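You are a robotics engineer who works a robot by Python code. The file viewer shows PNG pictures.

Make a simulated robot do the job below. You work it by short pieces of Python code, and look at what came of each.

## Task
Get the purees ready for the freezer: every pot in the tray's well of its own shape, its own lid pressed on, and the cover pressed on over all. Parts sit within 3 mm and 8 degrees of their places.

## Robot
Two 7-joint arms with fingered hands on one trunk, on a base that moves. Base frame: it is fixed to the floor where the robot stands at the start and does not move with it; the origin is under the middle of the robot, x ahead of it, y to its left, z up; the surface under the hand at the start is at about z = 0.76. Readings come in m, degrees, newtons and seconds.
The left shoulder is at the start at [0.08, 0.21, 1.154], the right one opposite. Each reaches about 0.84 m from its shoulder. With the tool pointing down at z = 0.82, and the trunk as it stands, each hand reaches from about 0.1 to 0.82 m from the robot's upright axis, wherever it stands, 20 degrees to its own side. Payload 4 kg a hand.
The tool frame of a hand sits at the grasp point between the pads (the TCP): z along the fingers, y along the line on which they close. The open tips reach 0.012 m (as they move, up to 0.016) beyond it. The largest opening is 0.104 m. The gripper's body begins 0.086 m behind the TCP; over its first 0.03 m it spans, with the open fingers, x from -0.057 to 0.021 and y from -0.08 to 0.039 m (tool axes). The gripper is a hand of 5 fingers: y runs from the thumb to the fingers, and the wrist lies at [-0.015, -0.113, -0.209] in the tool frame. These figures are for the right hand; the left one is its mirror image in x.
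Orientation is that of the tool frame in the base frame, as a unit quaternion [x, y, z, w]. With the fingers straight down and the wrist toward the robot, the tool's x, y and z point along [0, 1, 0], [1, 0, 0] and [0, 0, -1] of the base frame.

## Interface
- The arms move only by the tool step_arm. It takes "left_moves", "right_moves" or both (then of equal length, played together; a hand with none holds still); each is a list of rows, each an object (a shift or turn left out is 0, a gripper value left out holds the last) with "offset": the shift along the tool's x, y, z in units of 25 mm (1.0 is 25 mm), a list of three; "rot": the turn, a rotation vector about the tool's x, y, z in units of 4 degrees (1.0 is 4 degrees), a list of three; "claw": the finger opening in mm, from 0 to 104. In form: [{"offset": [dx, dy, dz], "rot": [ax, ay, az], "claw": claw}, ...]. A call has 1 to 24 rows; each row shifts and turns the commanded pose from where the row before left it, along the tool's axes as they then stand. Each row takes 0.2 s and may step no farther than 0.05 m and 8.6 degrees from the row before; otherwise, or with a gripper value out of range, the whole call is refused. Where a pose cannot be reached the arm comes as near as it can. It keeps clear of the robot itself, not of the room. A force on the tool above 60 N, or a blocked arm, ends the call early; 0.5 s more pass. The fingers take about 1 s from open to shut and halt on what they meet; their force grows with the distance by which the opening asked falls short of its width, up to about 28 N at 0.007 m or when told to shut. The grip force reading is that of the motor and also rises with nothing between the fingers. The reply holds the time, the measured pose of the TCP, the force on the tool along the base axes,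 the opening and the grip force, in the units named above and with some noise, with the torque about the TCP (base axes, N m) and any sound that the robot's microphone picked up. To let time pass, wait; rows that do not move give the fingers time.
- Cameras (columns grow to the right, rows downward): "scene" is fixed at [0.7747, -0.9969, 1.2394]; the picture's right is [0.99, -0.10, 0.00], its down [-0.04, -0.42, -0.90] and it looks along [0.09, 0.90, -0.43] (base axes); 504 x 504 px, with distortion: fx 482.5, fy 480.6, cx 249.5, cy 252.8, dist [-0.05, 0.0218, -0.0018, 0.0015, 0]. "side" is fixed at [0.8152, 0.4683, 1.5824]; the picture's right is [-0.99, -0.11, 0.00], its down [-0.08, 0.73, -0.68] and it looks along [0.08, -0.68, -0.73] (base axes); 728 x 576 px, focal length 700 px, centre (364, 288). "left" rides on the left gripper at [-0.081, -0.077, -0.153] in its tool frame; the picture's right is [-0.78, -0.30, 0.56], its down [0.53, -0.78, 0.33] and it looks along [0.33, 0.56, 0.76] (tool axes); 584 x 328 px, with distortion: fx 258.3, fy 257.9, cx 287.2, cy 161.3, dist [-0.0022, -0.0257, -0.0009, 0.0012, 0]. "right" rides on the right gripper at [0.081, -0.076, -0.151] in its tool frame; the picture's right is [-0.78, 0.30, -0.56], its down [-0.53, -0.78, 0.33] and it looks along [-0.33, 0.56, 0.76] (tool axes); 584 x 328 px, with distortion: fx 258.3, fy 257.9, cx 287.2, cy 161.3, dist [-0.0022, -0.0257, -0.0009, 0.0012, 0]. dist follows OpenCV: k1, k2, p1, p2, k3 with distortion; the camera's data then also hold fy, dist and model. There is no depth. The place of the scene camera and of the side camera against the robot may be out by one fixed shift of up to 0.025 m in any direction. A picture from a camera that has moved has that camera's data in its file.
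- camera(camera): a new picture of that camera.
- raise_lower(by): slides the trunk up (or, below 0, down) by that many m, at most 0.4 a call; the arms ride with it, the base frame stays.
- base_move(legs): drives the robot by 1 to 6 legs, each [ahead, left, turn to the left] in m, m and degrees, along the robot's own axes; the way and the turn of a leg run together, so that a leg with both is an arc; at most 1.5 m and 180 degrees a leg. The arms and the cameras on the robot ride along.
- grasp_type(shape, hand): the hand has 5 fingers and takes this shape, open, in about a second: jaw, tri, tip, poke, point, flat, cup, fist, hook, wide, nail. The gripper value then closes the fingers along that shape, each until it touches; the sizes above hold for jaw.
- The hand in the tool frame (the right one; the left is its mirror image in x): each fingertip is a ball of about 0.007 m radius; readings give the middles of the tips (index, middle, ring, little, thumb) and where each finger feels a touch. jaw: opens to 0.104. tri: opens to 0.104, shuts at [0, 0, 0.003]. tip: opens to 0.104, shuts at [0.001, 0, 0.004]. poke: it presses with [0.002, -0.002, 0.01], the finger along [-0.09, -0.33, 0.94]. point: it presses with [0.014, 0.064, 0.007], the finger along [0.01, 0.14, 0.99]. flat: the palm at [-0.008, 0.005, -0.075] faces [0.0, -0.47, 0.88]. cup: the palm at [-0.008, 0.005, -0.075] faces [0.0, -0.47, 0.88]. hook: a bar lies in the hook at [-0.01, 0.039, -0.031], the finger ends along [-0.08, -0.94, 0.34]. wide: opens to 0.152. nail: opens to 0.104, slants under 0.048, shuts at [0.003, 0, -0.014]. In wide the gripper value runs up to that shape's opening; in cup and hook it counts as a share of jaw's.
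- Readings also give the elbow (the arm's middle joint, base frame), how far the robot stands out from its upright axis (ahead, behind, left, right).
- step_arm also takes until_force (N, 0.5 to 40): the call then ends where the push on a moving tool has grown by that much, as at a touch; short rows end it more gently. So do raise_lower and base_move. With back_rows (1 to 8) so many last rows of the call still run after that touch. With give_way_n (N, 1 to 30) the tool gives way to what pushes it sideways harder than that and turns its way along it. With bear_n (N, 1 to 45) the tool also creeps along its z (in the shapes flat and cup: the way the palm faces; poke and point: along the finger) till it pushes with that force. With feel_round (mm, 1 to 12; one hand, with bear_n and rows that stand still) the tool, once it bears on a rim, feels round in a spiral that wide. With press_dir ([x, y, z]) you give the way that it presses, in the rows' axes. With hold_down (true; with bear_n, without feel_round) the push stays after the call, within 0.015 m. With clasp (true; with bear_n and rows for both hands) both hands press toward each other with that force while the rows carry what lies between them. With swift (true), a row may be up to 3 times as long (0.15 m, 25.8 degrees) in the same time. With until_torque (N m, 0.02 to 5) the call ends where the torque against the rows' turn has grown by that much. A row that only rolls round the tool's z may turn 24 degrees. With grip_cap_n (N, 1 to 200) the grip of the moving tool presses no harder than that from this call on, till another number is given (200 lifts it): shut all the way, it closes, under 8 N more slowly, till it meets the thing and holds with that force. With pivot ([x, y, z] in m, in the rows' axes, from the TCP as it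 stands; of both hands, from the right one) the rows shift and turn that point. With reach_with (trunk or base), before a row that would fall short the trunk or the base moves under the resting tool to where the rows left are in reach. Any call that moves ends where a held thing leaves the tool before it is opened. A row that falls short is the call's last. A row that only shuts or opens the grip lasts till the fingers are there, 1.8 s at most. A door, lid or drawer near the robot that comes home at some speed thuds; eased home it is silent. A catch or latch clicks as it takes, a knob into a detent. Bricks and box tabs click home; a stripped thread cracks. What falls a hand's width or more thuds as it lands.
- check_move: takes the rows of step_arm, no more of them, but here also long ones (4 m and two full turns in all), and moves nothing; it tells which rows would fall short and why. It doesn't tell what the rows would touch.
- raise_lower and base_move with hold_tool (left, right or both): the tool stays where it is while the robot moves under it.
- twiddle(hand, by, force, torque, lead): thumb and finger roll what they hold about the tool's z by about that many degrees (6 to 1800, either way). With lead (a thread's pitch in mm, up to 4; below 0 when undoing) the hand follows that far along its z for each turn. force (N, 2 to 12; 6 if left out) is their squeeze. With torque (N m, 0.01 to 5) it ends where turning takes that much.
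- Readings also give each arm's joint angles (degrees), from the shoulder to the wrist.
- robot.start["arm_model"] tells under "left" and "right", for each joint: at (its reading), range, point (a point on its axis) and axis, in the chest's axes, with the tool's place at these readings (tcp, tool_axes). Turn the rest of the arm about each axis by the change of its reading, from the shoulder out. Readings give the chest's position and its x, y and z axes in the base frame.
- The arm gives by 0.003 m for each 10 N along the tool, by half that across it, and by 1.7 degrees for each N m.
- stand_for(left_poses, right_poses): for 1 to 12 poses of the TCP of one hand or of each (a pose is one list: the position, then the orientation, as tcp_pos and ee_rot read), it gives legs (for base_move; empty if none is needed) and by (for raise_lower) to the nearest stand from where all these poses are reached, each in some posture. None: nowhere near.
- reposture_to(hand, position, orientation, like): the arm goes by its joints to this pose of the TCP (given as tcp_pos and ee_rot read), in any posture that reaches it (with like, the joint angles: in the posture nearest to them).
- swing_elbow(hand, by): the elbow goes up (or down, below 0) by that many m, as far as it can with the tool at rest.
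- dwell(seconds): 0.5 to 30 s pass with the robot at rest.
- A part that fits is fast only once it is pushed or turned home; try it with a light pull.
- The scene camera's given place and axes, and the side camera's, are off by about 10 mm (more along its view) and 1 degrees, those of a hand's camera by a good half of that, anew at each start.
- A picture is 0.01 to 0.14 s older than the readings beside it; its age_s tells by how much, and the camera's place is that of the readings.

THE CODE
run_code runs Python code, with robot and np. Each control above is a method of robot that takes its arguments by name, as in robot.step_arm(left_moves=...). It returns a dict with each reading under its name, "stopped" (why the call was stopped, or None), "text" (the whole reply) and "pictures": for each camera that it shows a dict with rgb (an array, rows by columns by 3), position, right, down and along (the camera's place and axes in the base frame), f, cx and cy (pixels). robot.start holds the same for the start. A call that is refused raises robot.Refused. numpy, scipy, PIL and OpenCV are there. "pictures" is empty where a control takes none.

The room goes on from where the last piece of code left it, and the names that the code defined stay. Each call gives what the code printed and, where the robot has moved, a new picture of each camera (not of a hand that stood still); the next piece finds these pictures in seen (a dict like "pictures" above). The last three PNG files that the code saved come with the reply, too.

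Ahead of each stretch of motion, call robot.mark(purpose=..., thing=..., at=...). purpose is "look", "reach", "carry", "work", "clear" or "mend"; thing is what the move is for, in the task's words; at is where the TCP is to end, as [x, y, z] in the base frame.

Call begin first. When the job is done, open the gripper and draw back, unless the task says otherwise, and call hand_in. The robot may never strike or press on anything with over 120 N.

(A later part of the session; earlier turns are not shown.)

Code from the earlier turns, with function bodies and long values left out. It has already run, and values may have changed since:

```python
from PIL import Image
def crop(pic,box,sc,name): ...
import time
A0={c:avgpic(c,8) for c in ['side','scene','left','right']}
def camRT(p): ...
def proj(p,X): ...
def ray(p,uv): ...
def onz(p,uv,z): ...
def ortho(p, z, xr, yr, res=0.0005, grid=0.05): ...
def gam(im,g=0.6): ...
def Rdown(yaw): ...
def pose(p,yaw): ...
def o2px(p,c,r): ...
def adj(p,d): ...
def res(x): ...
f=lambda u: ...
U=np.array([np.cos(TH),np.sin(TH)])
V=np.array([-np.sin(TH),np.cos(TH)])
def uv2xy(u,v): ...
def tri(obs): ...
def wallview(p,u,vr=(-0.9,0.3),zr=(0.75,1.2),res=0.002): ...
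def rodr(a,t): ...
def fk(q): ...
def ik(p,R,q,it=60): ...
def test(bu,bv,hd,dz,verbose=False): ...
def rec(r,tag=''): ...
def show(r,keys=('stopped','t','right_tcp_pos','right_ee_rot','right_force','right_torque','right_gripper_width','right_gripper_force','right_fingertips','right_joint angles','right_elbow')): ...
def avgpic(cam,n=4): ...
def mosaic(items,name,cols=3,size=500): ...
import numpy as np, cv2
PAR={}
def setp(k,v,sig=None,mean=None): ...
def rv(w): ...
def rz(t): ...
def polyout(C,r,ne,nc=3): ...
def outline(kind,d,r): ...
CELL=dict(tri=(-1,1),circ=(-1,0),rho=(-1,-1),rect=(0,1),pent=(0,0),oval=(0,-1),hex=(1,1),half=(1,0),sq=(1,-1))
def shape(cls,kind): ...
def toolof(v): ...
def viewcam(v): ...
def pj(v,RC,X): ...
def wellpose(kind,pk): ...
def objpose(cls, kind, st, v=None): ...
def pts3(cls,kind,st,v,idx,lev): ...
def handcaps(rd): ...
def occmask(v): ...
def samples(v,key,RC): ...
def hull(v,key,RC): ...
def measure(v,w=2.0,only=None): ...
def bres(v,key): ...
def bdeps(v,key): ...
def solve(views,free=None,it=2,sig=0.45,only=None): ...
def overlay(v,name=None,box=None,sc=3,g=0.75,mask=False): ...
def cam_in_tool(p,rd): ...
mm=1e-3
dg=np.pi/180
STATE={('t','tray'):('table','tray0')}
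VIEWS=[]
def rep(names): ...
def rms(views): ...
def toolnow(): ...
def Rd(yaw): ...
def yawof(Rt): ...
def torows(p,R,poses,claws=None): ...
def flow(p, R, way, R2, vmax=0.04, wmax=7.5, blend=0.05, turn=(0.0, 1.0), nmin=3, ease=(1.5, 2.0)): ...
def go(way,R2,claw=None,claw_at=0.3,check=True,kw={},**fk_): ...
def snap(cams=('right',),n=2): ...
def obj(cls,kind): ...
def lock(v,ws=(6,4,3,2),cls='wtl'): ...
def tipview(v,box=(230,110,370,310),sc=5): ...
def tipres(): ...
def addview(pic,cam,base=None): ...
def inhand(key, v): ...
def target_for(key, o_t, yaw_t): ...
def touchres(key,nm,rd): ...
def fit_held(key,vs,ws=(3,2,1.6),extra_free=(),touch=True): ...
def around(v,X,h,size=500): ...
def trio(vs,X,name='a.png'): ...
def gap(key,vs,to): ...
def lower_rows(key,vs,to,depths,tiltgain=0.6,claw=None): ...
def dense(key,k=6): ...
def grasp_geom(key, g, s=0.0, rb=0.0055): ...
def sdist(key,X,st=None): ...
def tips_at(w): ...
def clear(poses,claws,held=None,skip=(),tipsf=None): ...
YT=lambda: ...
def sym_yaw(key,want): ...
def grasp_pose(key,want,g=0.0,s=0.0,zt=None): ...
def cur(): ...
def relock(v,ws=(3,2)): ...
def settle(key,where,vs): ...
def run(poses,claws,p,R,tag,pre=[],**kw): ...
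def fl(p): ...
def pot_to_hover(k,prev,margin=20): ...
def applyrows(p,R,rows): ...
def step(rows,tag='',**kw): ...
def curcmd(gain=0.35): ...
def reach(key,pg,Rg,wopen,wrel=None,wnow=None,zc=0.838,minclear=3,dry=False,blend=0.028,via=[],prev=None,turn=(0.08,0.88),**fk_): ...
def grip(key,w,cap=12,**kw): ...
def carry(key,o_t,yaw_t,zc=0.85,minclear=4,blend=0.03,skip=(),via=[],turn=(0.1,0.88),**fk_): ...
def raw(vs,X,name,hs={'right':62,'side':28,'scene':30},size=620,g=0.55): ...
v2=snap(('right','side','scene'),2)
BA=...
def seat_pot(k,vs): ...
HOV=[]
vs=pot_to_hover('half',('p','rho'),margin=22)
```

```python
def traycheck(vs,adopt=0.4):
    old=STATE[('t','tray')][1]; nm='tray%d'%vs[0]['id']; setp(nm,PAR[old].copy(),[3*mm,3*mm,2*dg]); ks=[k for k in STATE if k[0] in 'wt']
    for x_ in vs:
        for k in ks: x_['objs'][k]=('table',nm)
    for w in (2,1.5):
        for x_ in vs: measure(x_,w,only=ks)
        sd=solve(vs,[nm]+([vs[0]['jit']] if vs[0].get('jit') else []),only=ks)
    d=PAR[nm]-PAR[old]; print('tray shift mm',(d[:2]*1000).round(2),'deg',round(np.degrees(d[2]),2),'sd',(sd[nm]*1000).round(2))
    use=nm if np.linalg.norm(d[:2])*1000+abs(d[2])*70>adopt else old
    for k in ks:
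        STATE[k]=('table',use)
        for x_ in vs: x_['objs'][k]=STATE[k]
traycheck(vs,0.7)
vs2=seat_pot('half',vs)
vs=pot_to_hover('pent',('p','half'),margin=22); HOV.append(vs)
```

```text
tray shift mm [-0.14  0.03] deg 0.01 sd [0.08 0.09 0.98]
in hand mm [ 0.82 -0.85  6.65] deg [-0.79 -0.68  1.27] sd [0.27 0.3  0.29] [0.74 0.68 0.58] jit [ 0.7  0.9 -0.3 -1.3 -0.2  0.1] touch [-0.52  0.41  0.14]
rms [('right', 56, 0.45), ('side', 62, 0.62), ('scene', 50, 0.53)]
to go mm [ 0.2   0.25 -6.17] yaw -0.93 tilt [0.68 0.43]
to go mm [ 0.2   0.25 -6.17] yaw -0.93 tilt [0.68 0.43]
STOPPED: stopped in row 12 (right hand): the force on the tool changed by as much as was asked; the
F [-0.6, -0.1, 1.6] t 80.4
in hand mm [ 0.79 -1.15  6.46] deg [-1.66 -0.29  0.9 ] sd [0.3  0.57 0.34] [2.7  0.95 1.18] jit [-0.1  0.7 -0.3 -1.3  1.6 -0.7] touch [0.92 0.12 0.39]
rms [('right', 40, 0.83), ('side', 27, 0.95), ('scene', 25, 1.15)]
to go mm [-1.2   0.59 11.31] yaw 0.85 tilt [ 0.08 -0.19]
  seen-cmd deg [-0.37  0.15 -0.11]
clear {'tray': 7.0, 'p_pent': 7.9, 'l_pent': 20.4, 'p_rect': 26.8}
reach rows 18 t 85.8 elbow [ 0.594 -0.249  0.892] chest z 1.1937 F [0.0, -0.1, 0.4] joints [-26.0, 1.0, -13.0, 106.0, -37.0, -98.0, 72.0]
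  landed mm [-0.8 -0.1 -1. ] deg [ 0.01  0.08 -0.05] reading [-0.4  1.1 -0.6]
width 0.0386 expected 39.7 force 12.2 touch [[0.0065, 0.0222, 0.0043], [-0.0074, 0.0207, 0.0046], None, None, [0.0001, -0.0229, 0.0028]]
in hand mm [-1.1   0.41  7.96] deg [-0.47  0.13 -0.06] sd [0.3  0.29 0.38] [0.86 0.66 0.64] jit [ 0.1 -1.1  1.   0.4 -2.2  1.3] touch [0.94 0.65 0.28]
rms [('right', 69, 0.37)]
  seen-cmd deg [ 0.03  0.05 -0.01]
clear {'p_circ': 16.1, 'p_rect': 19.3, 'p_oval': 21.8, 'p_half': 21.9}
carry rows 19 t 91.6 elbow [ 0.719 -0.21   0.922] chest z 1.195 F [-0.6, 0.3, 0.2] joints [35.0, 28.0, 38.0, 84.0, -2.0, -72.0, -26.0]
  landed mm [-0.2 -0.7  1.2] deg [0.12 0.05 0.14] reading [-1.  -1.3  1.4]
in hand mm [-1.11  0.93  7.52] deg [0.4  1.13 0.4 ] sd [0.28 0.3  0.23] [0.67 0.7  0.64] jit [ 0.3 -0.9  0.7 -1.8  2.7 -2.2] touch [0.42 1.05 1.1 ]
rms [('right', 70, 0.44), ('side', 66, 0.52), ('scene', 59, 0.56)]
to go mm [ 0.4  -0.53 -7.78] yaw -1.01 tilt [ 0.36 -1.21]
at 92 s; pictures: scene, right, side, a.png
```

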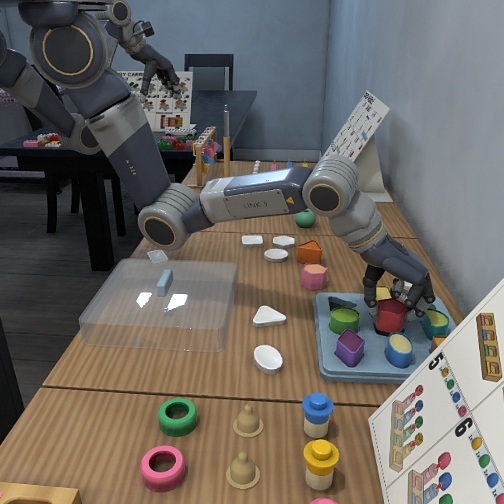

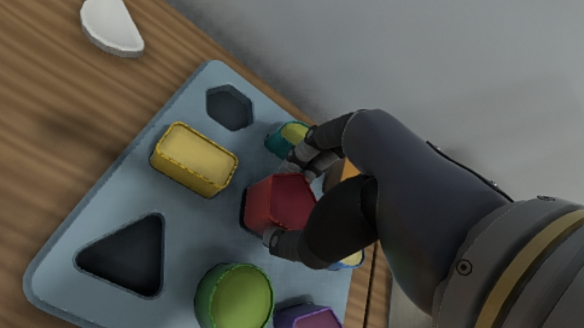

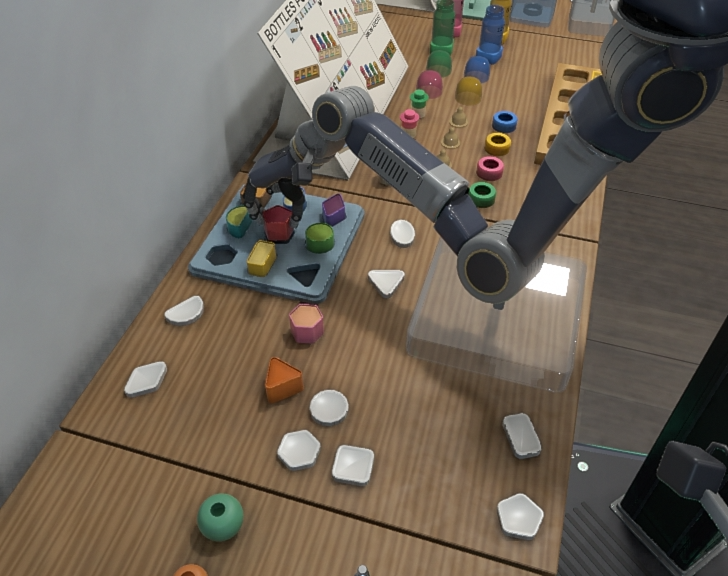

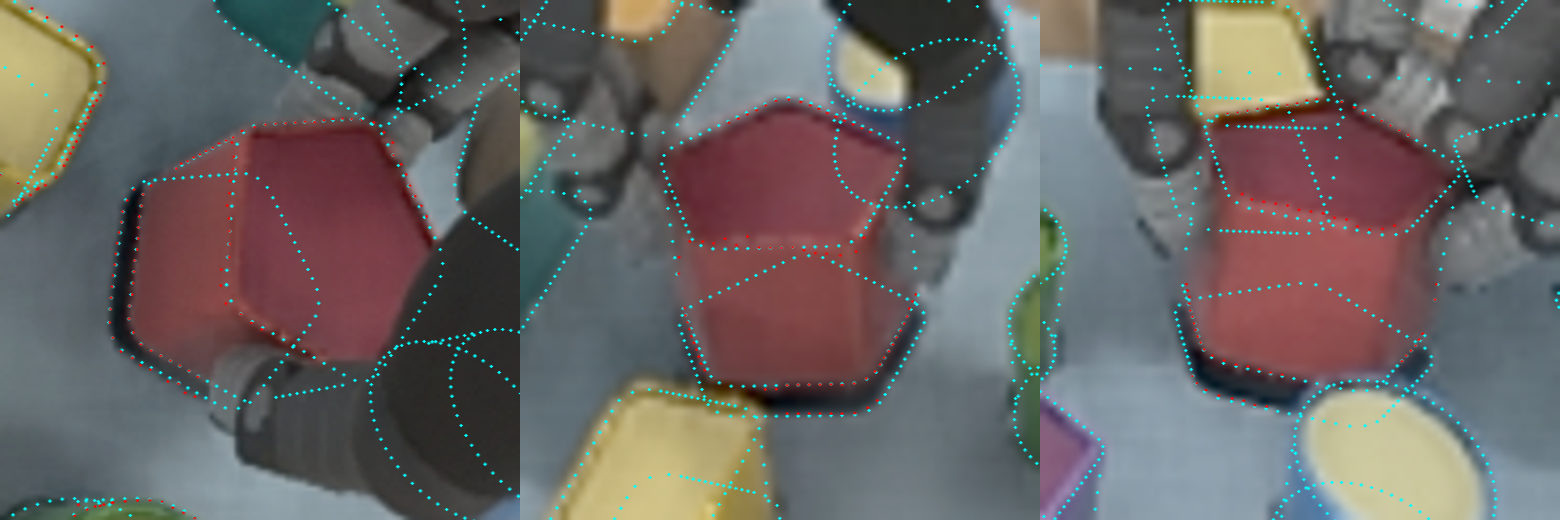

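```python
vs2=seat_pot('pent',vs)
vs=pot_to_hover('hex',('p','pent'),margin=22); HOV.append(vs)
```

```text
in hand mm [-1.11  0.92  7.51] deg [0.41 1.12 0.41] sd [0.28 0.3  0.23] [0.67 0.7  0.64] jit [ 0.3 -0.9  0.8 -1.8  2.8 -2.2] touch [0.42 1.04 1.1 ]
rms [('right', 70, 0.45), ('side', 65, 0.52), ('scene', 59, 0.56)]
to go mm [ 0.4  -0.52 -7.79] yaw -1.01 tilt [ 0.38 -1.2 ]
to go mm [ 0.4  -0.52 -7.79] yaw -1.01 tilt [ 0.38 -1.2 ]
STOPPED: stopped in row 12 (right hand): the force on the tool changed by as much as was asked; the
F [-0.3, -0.2, 2.2] t 94.8
in hand mm [-1.16  0.36  7.52] deg [0.29 0.53 0.83] sd [0.3  0.32 0.28] [0.92 0.95 0.96] jit [ 0.2 -0.6  0.3 -1.3  1.  -2.9] touch [0.56 0.34 0.24]
rms [('right', 46, 0.39), ('side', 32, 0.38), ('scene', 34, 0.7)]
to go mm [-0.69 -0.42 11.25] yaw 0.07 tilt [0.42 0.11]
  seen-cmd deg [-0.07 -0.19  0.2 ]
clear {'p_circ': 5.4, 'tray': 6.3, 'p_half': 8.0, 'p_hex': 9.2}
reach rows 10 t 98.7 elbow [ 0.619 -0.211  0.898] chest z 1.195 F [-0.4, 0.0, -0.8] joints [20.0, 9.0, 28.0, 99.0, 20.0, -78.0, -40.0]
  landed mm [-0.4 -0.1 -0.4] deg [ 0.04  0.24 -0.  ] reading [-0.2 -1.5  0.3]
width 0.0401 expected 40.9 force 11.9 touch [[0.0082, 0.0221, 0.0039], [-0.0088, 0.022, 0.004], None, None, [-0.0002, -0.022, 0.0039]]
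in hand mm [-0.05 -0.2   6.57] deg [-0.47 -0.36  0.4 ] sd [0.3  0.36 0.38] [0.97 0.76 0.68] jit [ 0.7  0.2 -0.5  2.3  0.6  0.4] touch [ 0.04  0.08 -0.25]
rms [('right', 68, 0.46)]
  seen-cmd deg [ 0.05  0.22 -0.05]
clear {'p_rect': 19.5, 'p_half': 21.0, 'tray': 25.5, 'wall': 35.2}
carry rows 10 t 102.4 elbow [ 0.766 -0.204  0.945] chest z 1.195 F [-0.2, 0.8, -0.7] joints [33.0, 38.0, 31.0, 68.0, -10.0, -64.0, -14.0]
  landed mm [ 2.  -0.7 -0.5] deg [ 0.34 -0.05  0.18] reading [1.4 0.6 1.2]
in hand mm [ 0.08 -0.52  6.46] deg [ 1.63 -0.99  1.32] sd [0.3  0.35 0.25] [0.82 0.77 0.71] jit [-0.3 -0.7  0.2  1.5 -1.1  1.4] touch [-0.02  0.39 -0.15]
rms [('right', 69, 0.54), ('side', 71, 0.52), ('scene', 63, 0.76)]
to go mm [-1.4  1.1 -6.8] yaw -2.27 tilt [1.04 0.2 ]
at 102 s; pictures: scene, right, side, a.png
```

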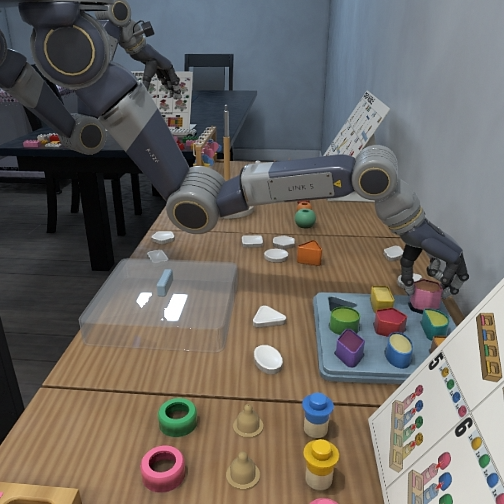

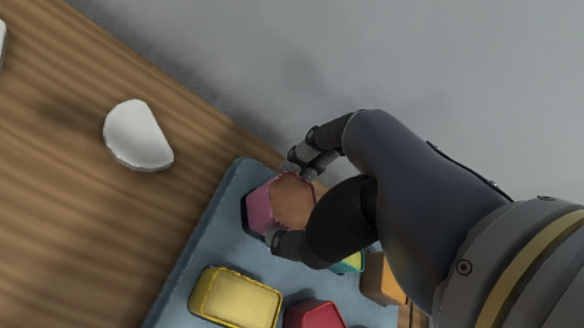

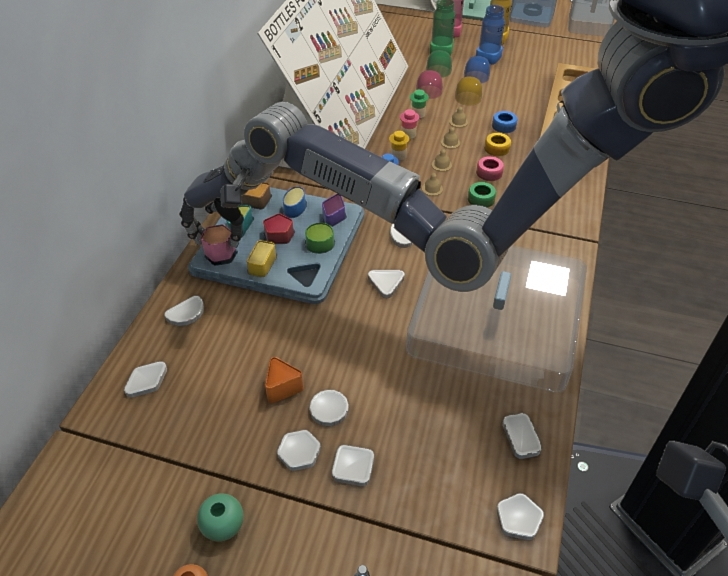

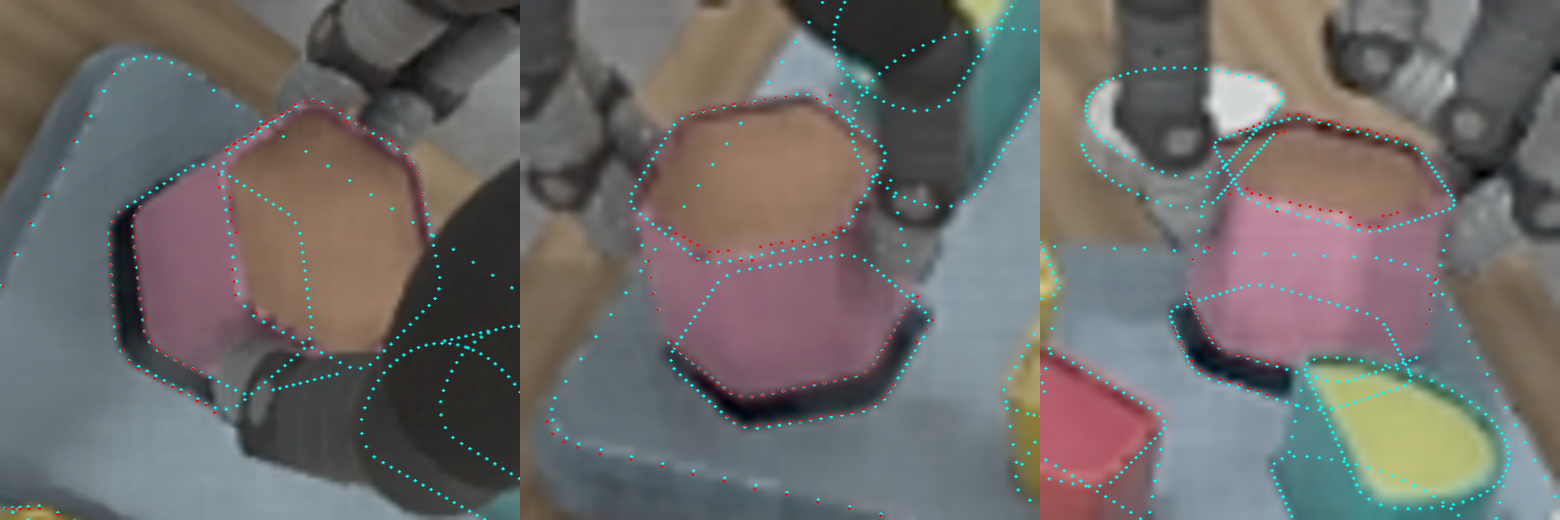

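```python
vs2=seat_pot('hex',vs)
vs=pot_to_hover('tri',('p','hex'),margin=24); HOV.append(vs)
```

```text
in hand mm [ 0.09 -0.51  6.43] deg [ 1.6  -1.01  1.3 ] sd [0.3  0.35 0.25] [0.82 0.77 0.71] jit [-0.3 -0.7  0.2  1.4 -1.   1.6] touch [-0.03  0.39 -0.14]
rms [('right', 69, 0.54), ('side', 71, 0.52), ('scene', 63, 0.75)]
to go mm [-1.41  1.13 -6.82] yaw -2.24 tilt [1.03 0.23]
to go mm [-1.41  1.13 -6.82] yaw -2.24 tilt [1.03 0.23]
STOPPED: stopped in row 12 (right hand): the force on the tool changed by as much as was asked; the
F [0.5, -0.6, 0.9] t 105.4
in hand mm [ 0.23 -0.28  6.44] deg [1.22 0.27 0.95] sd [0.31 0.42 0.31] [1.28 0.96 1.11] jit [ 0.1 -1.  -1.   2.4 -0.8  2.5] touch [ 0.1   0.64 -0.07]
rms [('right', 50, 0.56), ('side', 27, 0.63), ('scene', 34, 0.67)]
to go mm [-0.86 -0.64 11.09] yaw 0.24 tilt [-0.16 -1.01]
  seen-cmd deg [ 0.16 -0.04  0.31]
clear {'tray': 7.2, 'p_tri': 7.4, 'p_rect': 11.4, 'p_half': 31.2}
reach rows 14 t 109.9 elbow [ 0.678 -0.199  0.904] chest z 1.195 F [0.4, 0.1, -0.2] joints [19.0, 21.0, 18.0, 84.0, 26.0, -85.0, -59.0]
  landed mm [-2.8  2.5 -1.5] deg [0.01 0.08 0.15] reading [-2.8  1.8 -1.5]
width 0.0372 expected 38.9 force 8.8 touch [[0.0045, 0.0175, 0.0034], [-0.0058, 0.022, 0.0043], None, None, [-0.0003, -0.0224, 0.0025]]
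in hand mm [-5.53 -2.58  7.33] deg [-0.35  0.05  0.58] sd [0.33 0.41 0.43] [0.71 0.82 0.72] jit [-0.9  1.4  0.5 -1.   2.4  0.6] touch [ 0.22 -0.39 -0.79]
rms [('right', 55, 0.49)]
  seen-cmd deg [ 0.02 -0.02  0.05]
clear {'p_rect': 18.8, 'l_circ': 23.1, 'tray': 24.7, 'p_circ': 24.8}
carry rows 14 t 114.7 elbow [ 0.636 -0.211  0.898] chest z 1.1935 F [0.5, -0.2, -0.9] joints [24.0, 11.0, 30.0, 101.0, -2.0, -73.0, -6.0]
  landed mm [ 1.2 -2.2  0.3] deg [-0.01  0.05 -0.02] reading [ 1.4 -1.5  0.4]
in hand mm [-5.75 -2.8   7.09] deg [-0.48  0.86  0.92] sd [0.32 0.37 0.29] [0.68 0.88 0.72] jit [ 0.1 -1.4 -0.2 -0.1 -0.2  1.4] touch [-0.06 -0.37 -1.08]
rms [('right', 55, 0.46), ('side', 66, 0.37), ('scene', 36, 0.33)]
to go mm [-0.83  1.81 -7.  ] yaw 0.16 tilt [ 0.21 -0.81]
at 115 s; pictures: scene, right, side, a.png
```

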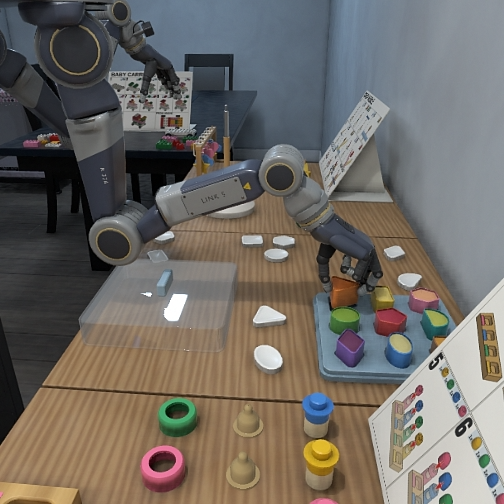

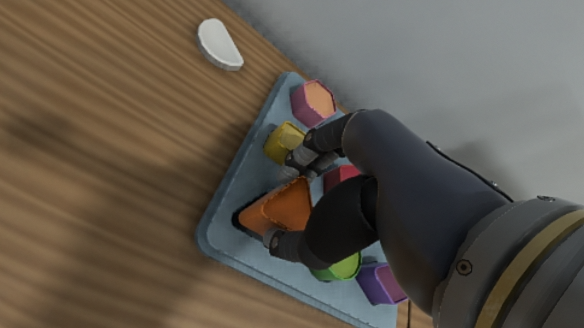

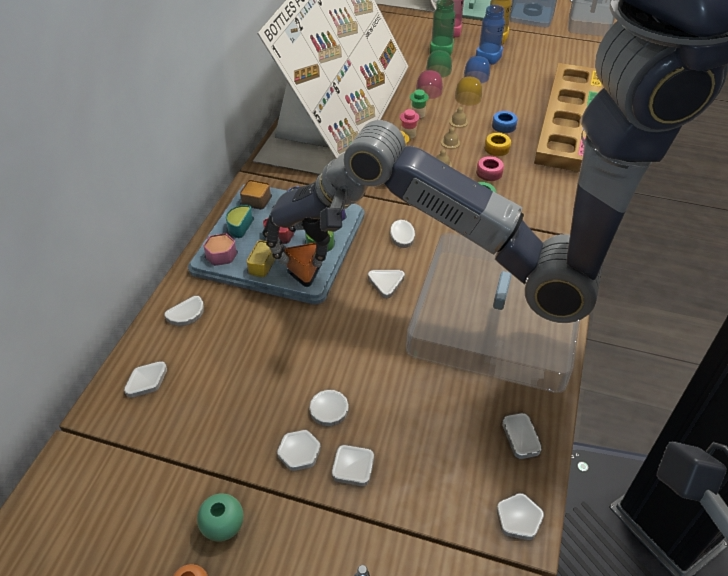

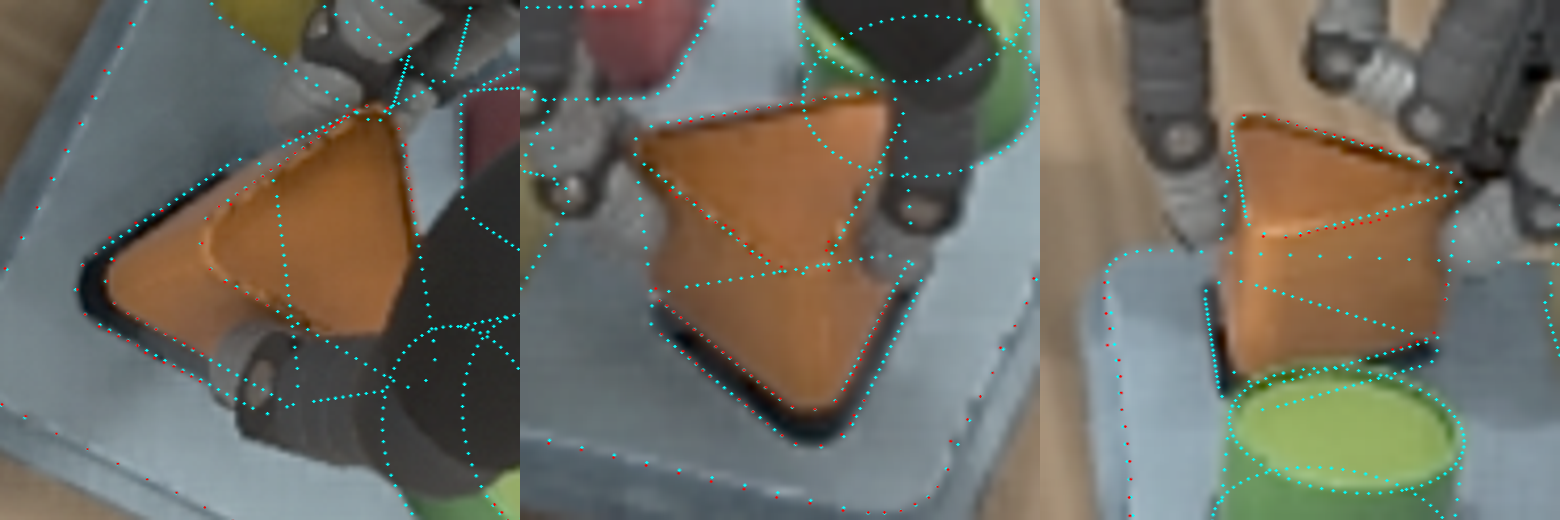

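```python
vs2=seat_pot('tri',vs)
t0=time.time()
for h in HOV: BA+=h
for x_ in BA:
    if x_['cam']=='right' or x_['id']<4: measure(x_,1.6)
SD=solve(BA,it=3); print(time.time()-t0)
rep(['cam_right','pp_right','ztab','tray0','h_t','h_p','h_l','off_w','off_l','floor','b_right_l','b_side_l','b_right_p','b_right_w']+['d_'+k for k in CELL])
for k in CELL: o,y=obj('l',k); print(k,o,round(np.degrees(y),1),'u,v',round(o[:2]@U,3),round(o[:2]@V,3),(SD.get(STATE[('l',k)][1])*1000).round(2))
for k in CELL: o,y=obj('p',k); w,yw=obj('w',k); print('pot',k,((o-w)*1000).round(1),round(np.degrees(y-yw),1))
raw([vs[0]],obj('l','half')[0],'b.png',{'right':45},800)
```

```text
in hand mm [-5.73 -2.83  7.07] deg [-0.43  0.86  0.93] sd [0.32 0.37 0.29] [0.68 0.87 0.71] jit [ 0.1 -1.3 -0.2 -0.3 -0.1  1.3] touch [-0.06 -0.38 -1.07]
rms [('right', 56, 0.46), ('side', 66, 0.37), ('scene', 36, 0.34)]
to go mm [-0.83  1.83 -7.02] yaw 0.11 tilt [ 0.23 -0.79]
to go mm [-0.83  1.83 -7.02] yaw 0.11 tilt [ 0.23 -0.79]
STOPPED: stopped in row 12 (right hand): the force on the tool changed by as much as was asked; the
F [-0.2, 0.7, -0.7] t 117.7
in hand mm [-5.76 -2.53  7.48] deg [-2.34  0.74  0.61] sd [0.36 0.53 0.36] [1.25 1.21 1.07] jit [ 0.7 -2.1  0.6  0.2 -2.4  0.4] touch [-0.03 -0.26 -0.52]
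rms [('right', 35, 0.82), ('side', 32, 0.66), ('scene', 28, 0.2)]
to go mm [-0.79 -0.76 11.26] yaw 1.95 tilt [-0.45 -0.1 ]
6.025840520858765
cam_right [  0.69   3.1  -17.1   -0.56   7.07   3.29] [0.29 0.33 0.52 1.3  1.52 1.27]
pp_right [-1.07 -0.91  0.5 ] [1.38 1.16 1.49]
ztab [760.24] [0.42]
tray0 [1066.38 -376.87 -178.42] [0.26 0.26 1.36]
h_t [15.5] [0.13]
h_p [36.09] [0.15]
h_l [8.15] [0.13]
off_w [0.88] [0.05]
off_l [2.98] [0.05]
floor [4.37] [0.16]
b_right_l [-0.01  0.08  0.21  0.  ] [ 47.81  46.6   81.63 120.  ]
b_side_l [0.03 0.06 0.25 0.  ] [ 46.04  44.78  82.39 120.  ]
b_right_p [ 0.16  0.   -0.2   0.05] [ 57.45 104.07  56.76  49.96]
b_right_w [-0.15  0.    0.    0.  ] [ 31.07 120.   120.   120.  ]
d_tri [17.67] [0.05]
d_circ [22.86] [0.05]
d_rho [21.12 36.46] [0.07 0.14]
d_rect [14.95 26.93] [0.05 0.06]
d_pent [21.66] [0.05]
d_oval [17.14 27.4 ] [0.06 0.07]
d_hex [22.21] [0.05]
d_half [16.6  27.22] [0.05 0.07]
d_sq [20.87] [0.05]
tri [ 0.8795 -0.3031  0.7684] -23.2 u,v 0.918 -0.148 [0.36 0.37 3.72]
circ [ 0.9331 -0.0581  0.7684] 0.0 u,v 0.929 0.102 [0.5  0.48 1.  ]
rho [ 1.1952 -0.0741  0.7684] -33.5 u,v 1.19 0.131 [0.51 0.47 3.71]
rect [ 0.6753 -0.0456  0.7684] 18.4 u,v 0.673 0.071 [0.69 0.69 5.02]
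pent [0.6814 0.0678 0.7684] -23.4 u,v 0.66 0.183 [0.78 0.77 6.  ]
oval [ 0.8632 -0.4177  0.7684] 11.5 u,v 0.922 -0.264 [0.38 0.4  7.3 ]
hex [0.9615 0.0105 0.7684] -10.1 u,v 0.946 0.175 [0.57 0.53 9.94]
half [ 1.1743 -0.2011  0.7684] 137.1 u,v 1.191 0.003 [0.38 0.35 3.15]
sq [0.8892 0.0237 0.7684] -4.2 u,v 0.872 0.175 [0.6  0.57 5.6 ]
pot tri [ 0.5  0.5 25. ] -1.9
pot circ [-0.  -0.4 25. ] 10.2
pot rho [ 0.6  1.6 25. ] 1.6
pot rect [ 0.3  0.3 25. ] 1.9
pot pent [ 0.9 -0.6 25. ] 0.8
pot oval [ 0.4 -1.4 25. ] 0.0
pot hex [ 0.1  0.6 25. ] -0.2
pot half [ 1.8 -1.1 25. ] -0.9
pot sq [-0.4 -0.6 25. ] 2.7
at 118 s; pictures: scene, right, side, b.png
```

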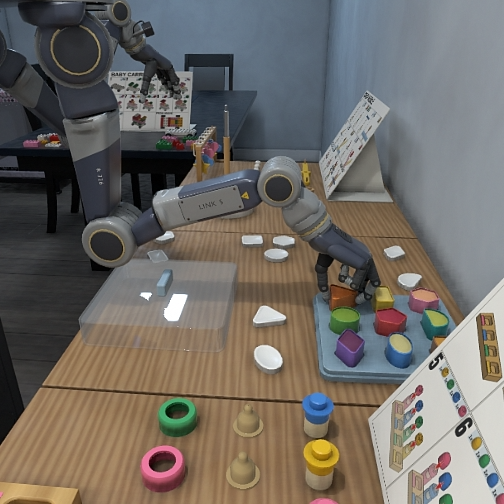

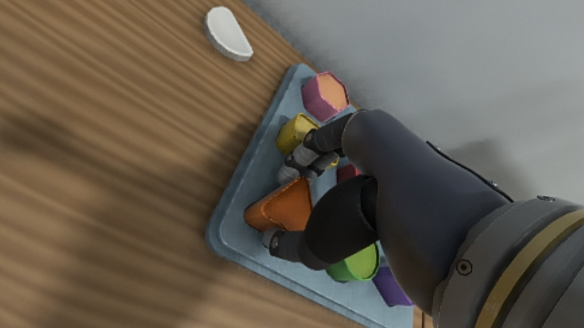

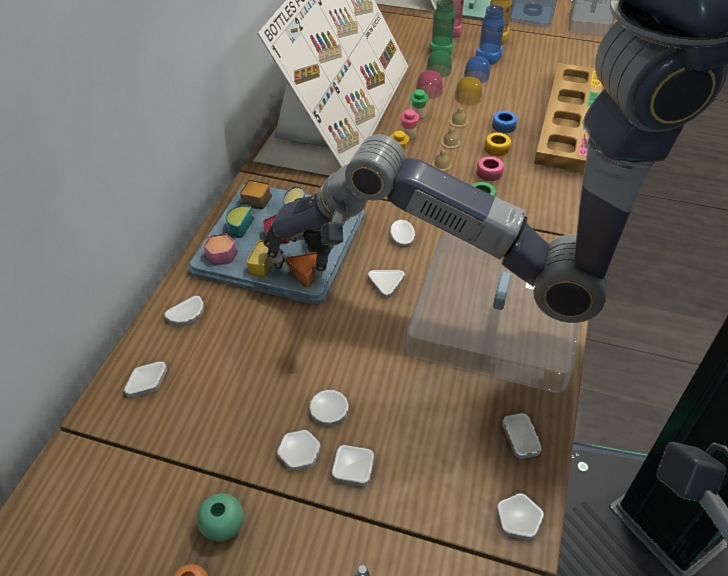

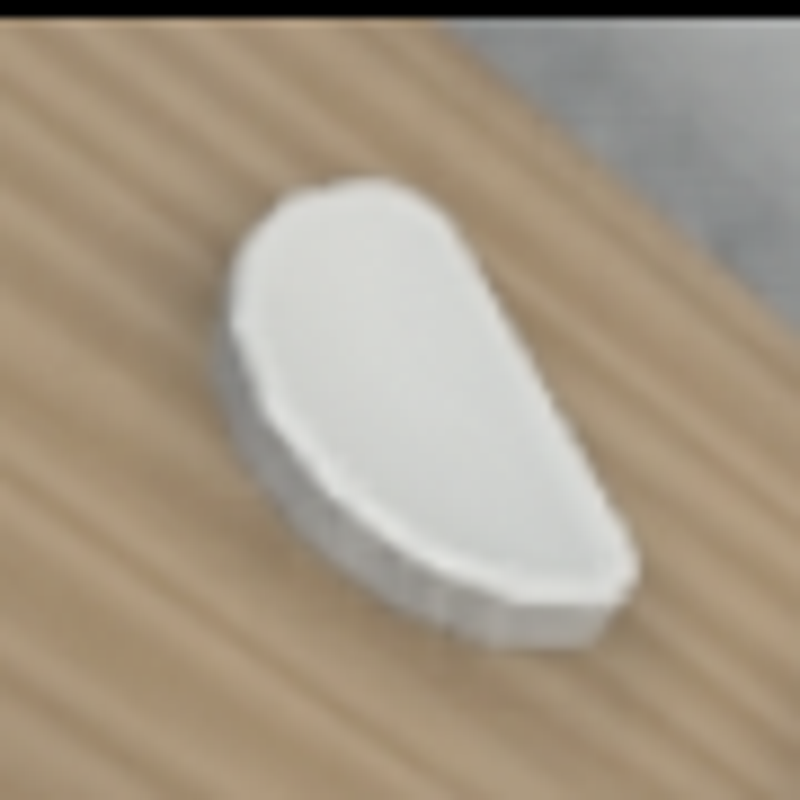

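```python
def corr(v):
    R,c=viewcam(v); q=dict(v['pic']); q['right'],q['down'],q['along']=R; q['position']=c; pp=PAR['pp_'+v['cam']]; f0=q['f']
    q['fy']=q.get('fy',f0)*(1+pp[2]); q['f']=f0*(1+pp[2]); q['cx']+=pp[0]*f0; q['cy']+=pp[1]*f0; return q
CS,CC,CR=corr(VIEWS[0]),corr(VIEWS[1]),corr(VIEWS[2])
def gridcrop(im,box,sc,name=None,g=0.8,st=10):
    o=np.array(Image.fromarray(gam(im,g)).crop(box).resize((int((box[2]-box[0])*sc),int((box[3]-box[1])*sc)),Image.BICUBIC))
    for x in range(-(-box[0]//st)*st,box[2],st): c=int((x-box[0]+.5)*sc); cv2.line(o,(c,0),(c,8),(255,255,0),1); cv2.putText(o,str(x),(c-12,20),0,0.4,(255,255,0),1)
    for y in range(-(-box[1]//st)*st,box[3],st): c=int((y-box[1]+.5)*sc); cv2.line(o,(0,c),(8,c),(255,255,0),1); cv2.putText(o,str(y),(10,c+4),0,0.4,(255,255,0),1)
    if name: Image.fromarray(o).save(name)
    return o
gridcrop(A0['side']['rgb'],(395,220,605,400),6,'a.png'); gridcrop(A0['scene']['rgb'],(70,250,250,360),8,'b.png'); gridcrop(A0['right']['rgb'],(165,55,345,250),6,'c.png')
```

```text
at 118 s; pictures: a.png, b.png, c.png
```

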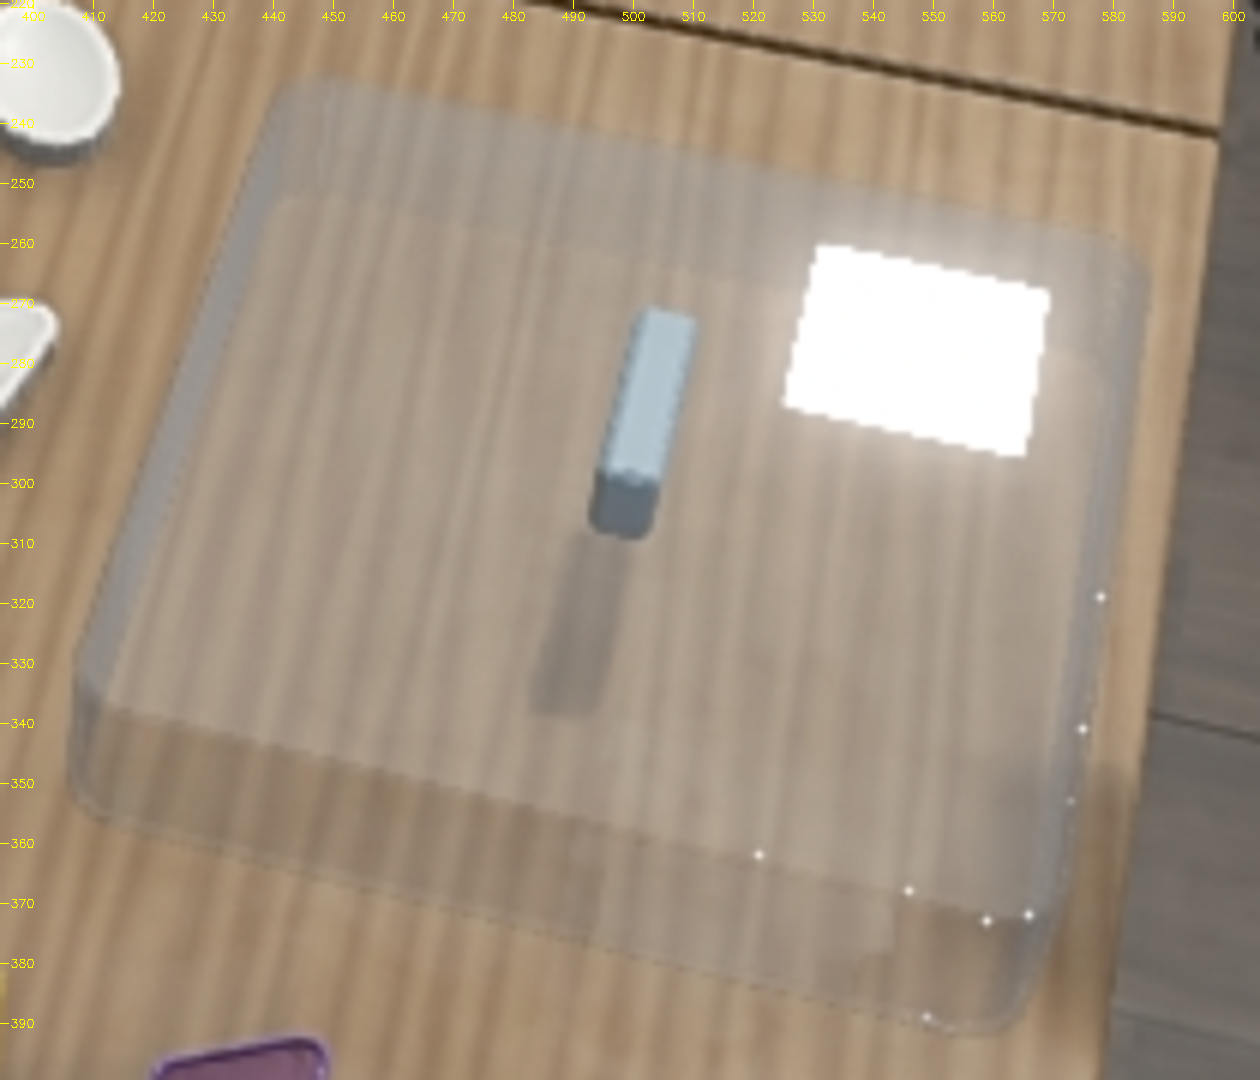

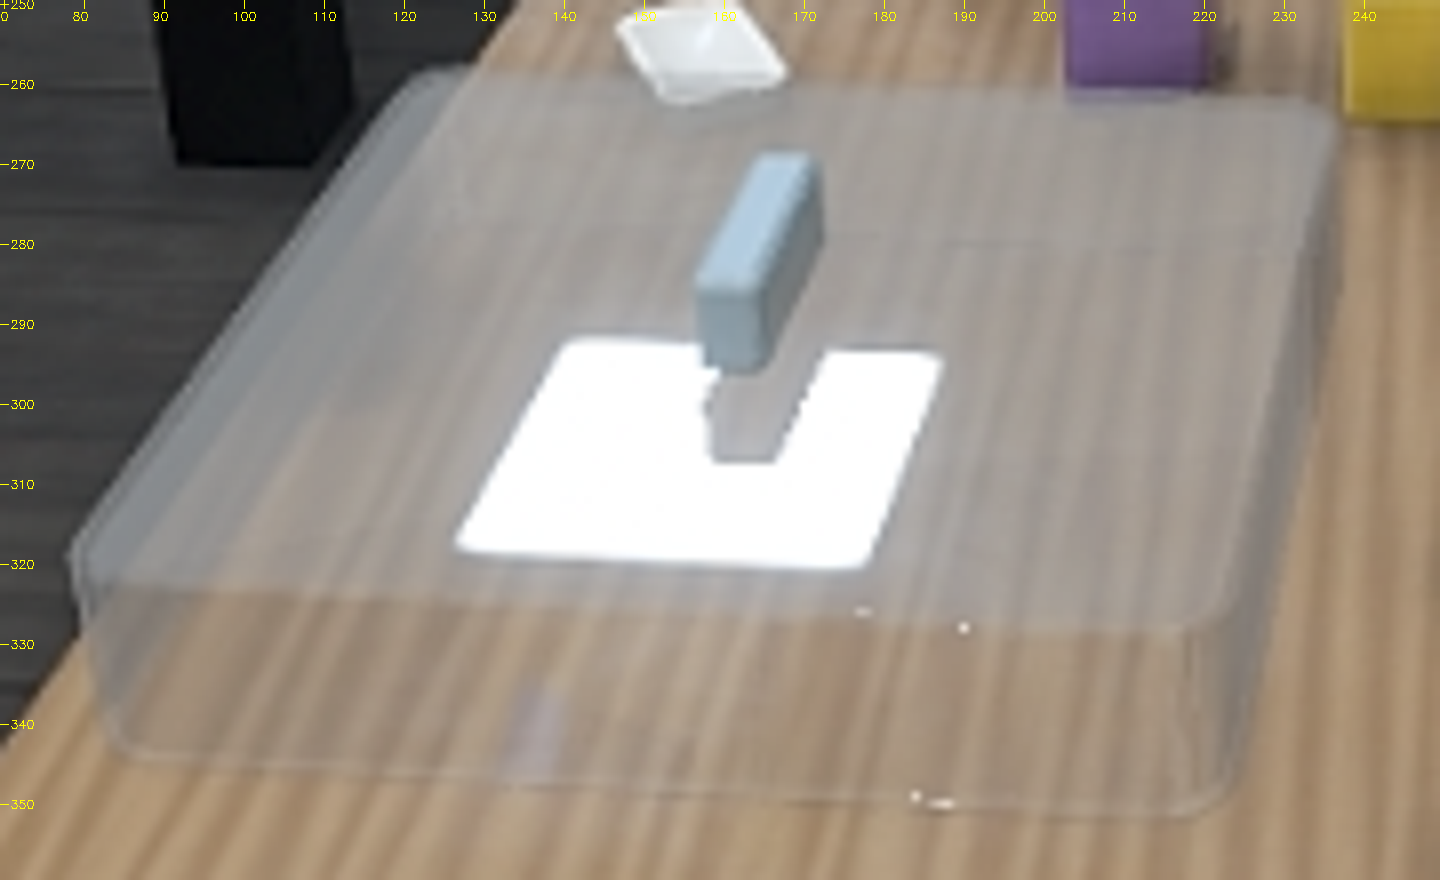

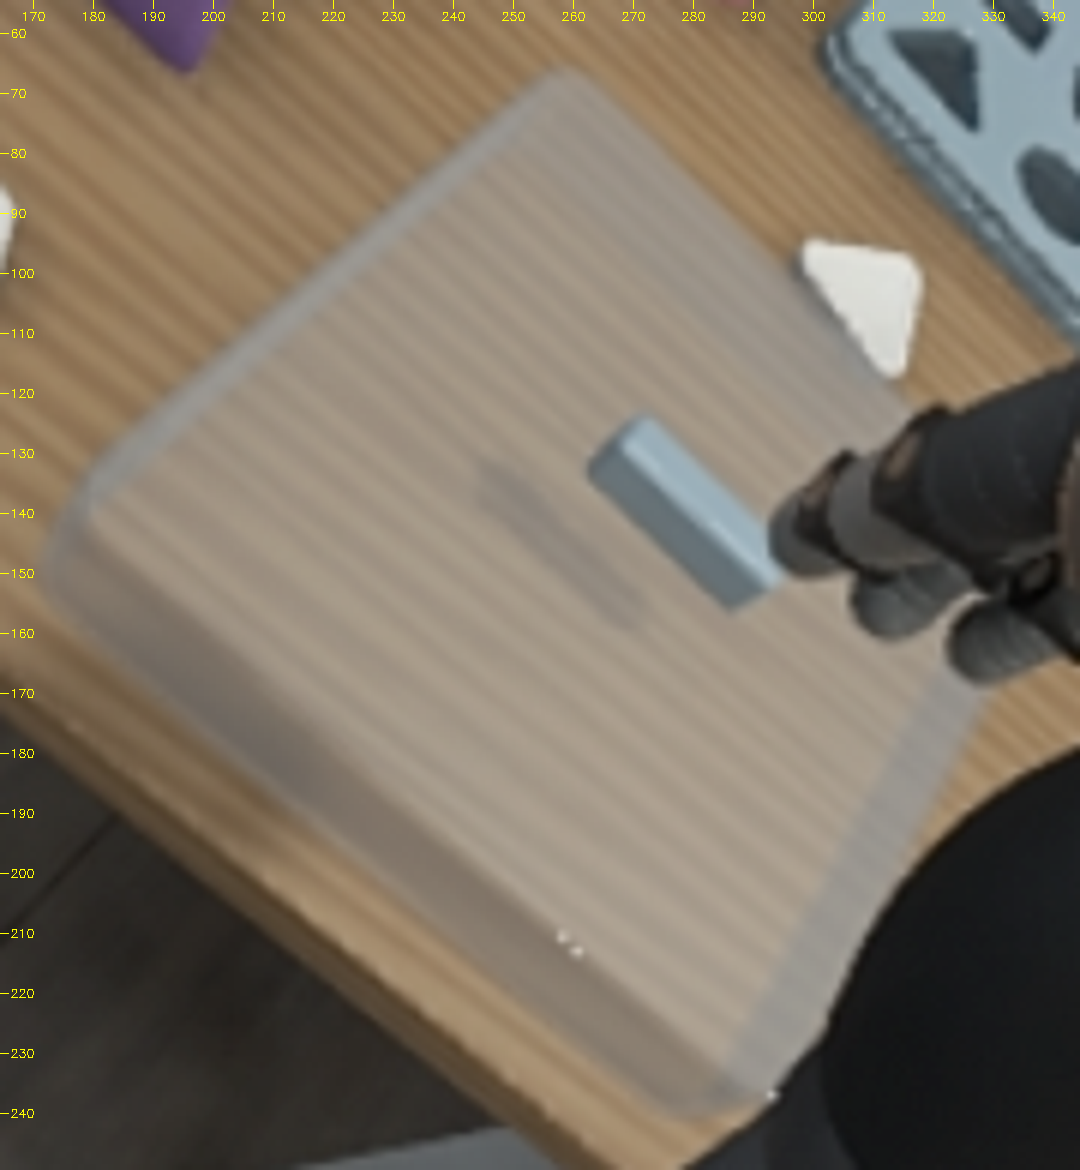

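```python
e1=tri([(CS,(499.2,297.8)),(CC,(167.8,268.8))]); e2=tri([(CS,(505.5,271.3)),(CC,(160.5,285))]); print('handle top ends',e1,e2,np.linalg.norm(e1-e2))
setp('c_cover_0',[(e1[0]+e2[0])/2,(e1[1]+e2[1])/2,-10*dg]); setp('d_cover',[0.115,0.015],[5*mm,4*mm]); setp('h_c',0.041,0.01)
kc=('c','cover'); V3=VIEWS[:3]
for x_ in V3: x_['objs'][kc]=STATE[kc]
for w in (4,3,2,1.5):
    for x_ in V3: measure(x_,w,only=[kc])
    SD=solve(V3,['c_cover_0','d_cover','h_c'],only=[kc])
rep(['c_cover_0','d_cover','h_c','d_tray']); rms(V3)
overlay(VIEWS[0],'a.png',(395,220,605,400),5); overlay(VIEWS[1],'b.png',(70,250,250,360),6)
```

```text
handle top ends [ 0.7108 -0.2281  0.8279] [ 0.7009 -0.284   0.8265] 0.05684031766338216
c_cover_0 [ 705.07 -254.78 -184.18] [0.07 0.07 0.79]
d_cover [115.54  14.7 ] [0.06 0.38]
h_c [42.27] [0.09]
d_tray [111.73  12.28] 0
0 side {'w': 0.18, 't': 0.18, 'l': 0.37, 'p': 0.5, 'c': 0.65}
1 scene {'w': 0.16, 't': 0.25, 'l': 0.35, 'p': 0.55, 'c': 0.43}
2 right {'w': 0.2, 't': 0.19, 'l': 0.36, 'p': 0.5, 'c': 0.57}
at 118 s; pictures: a.png, b.png
```

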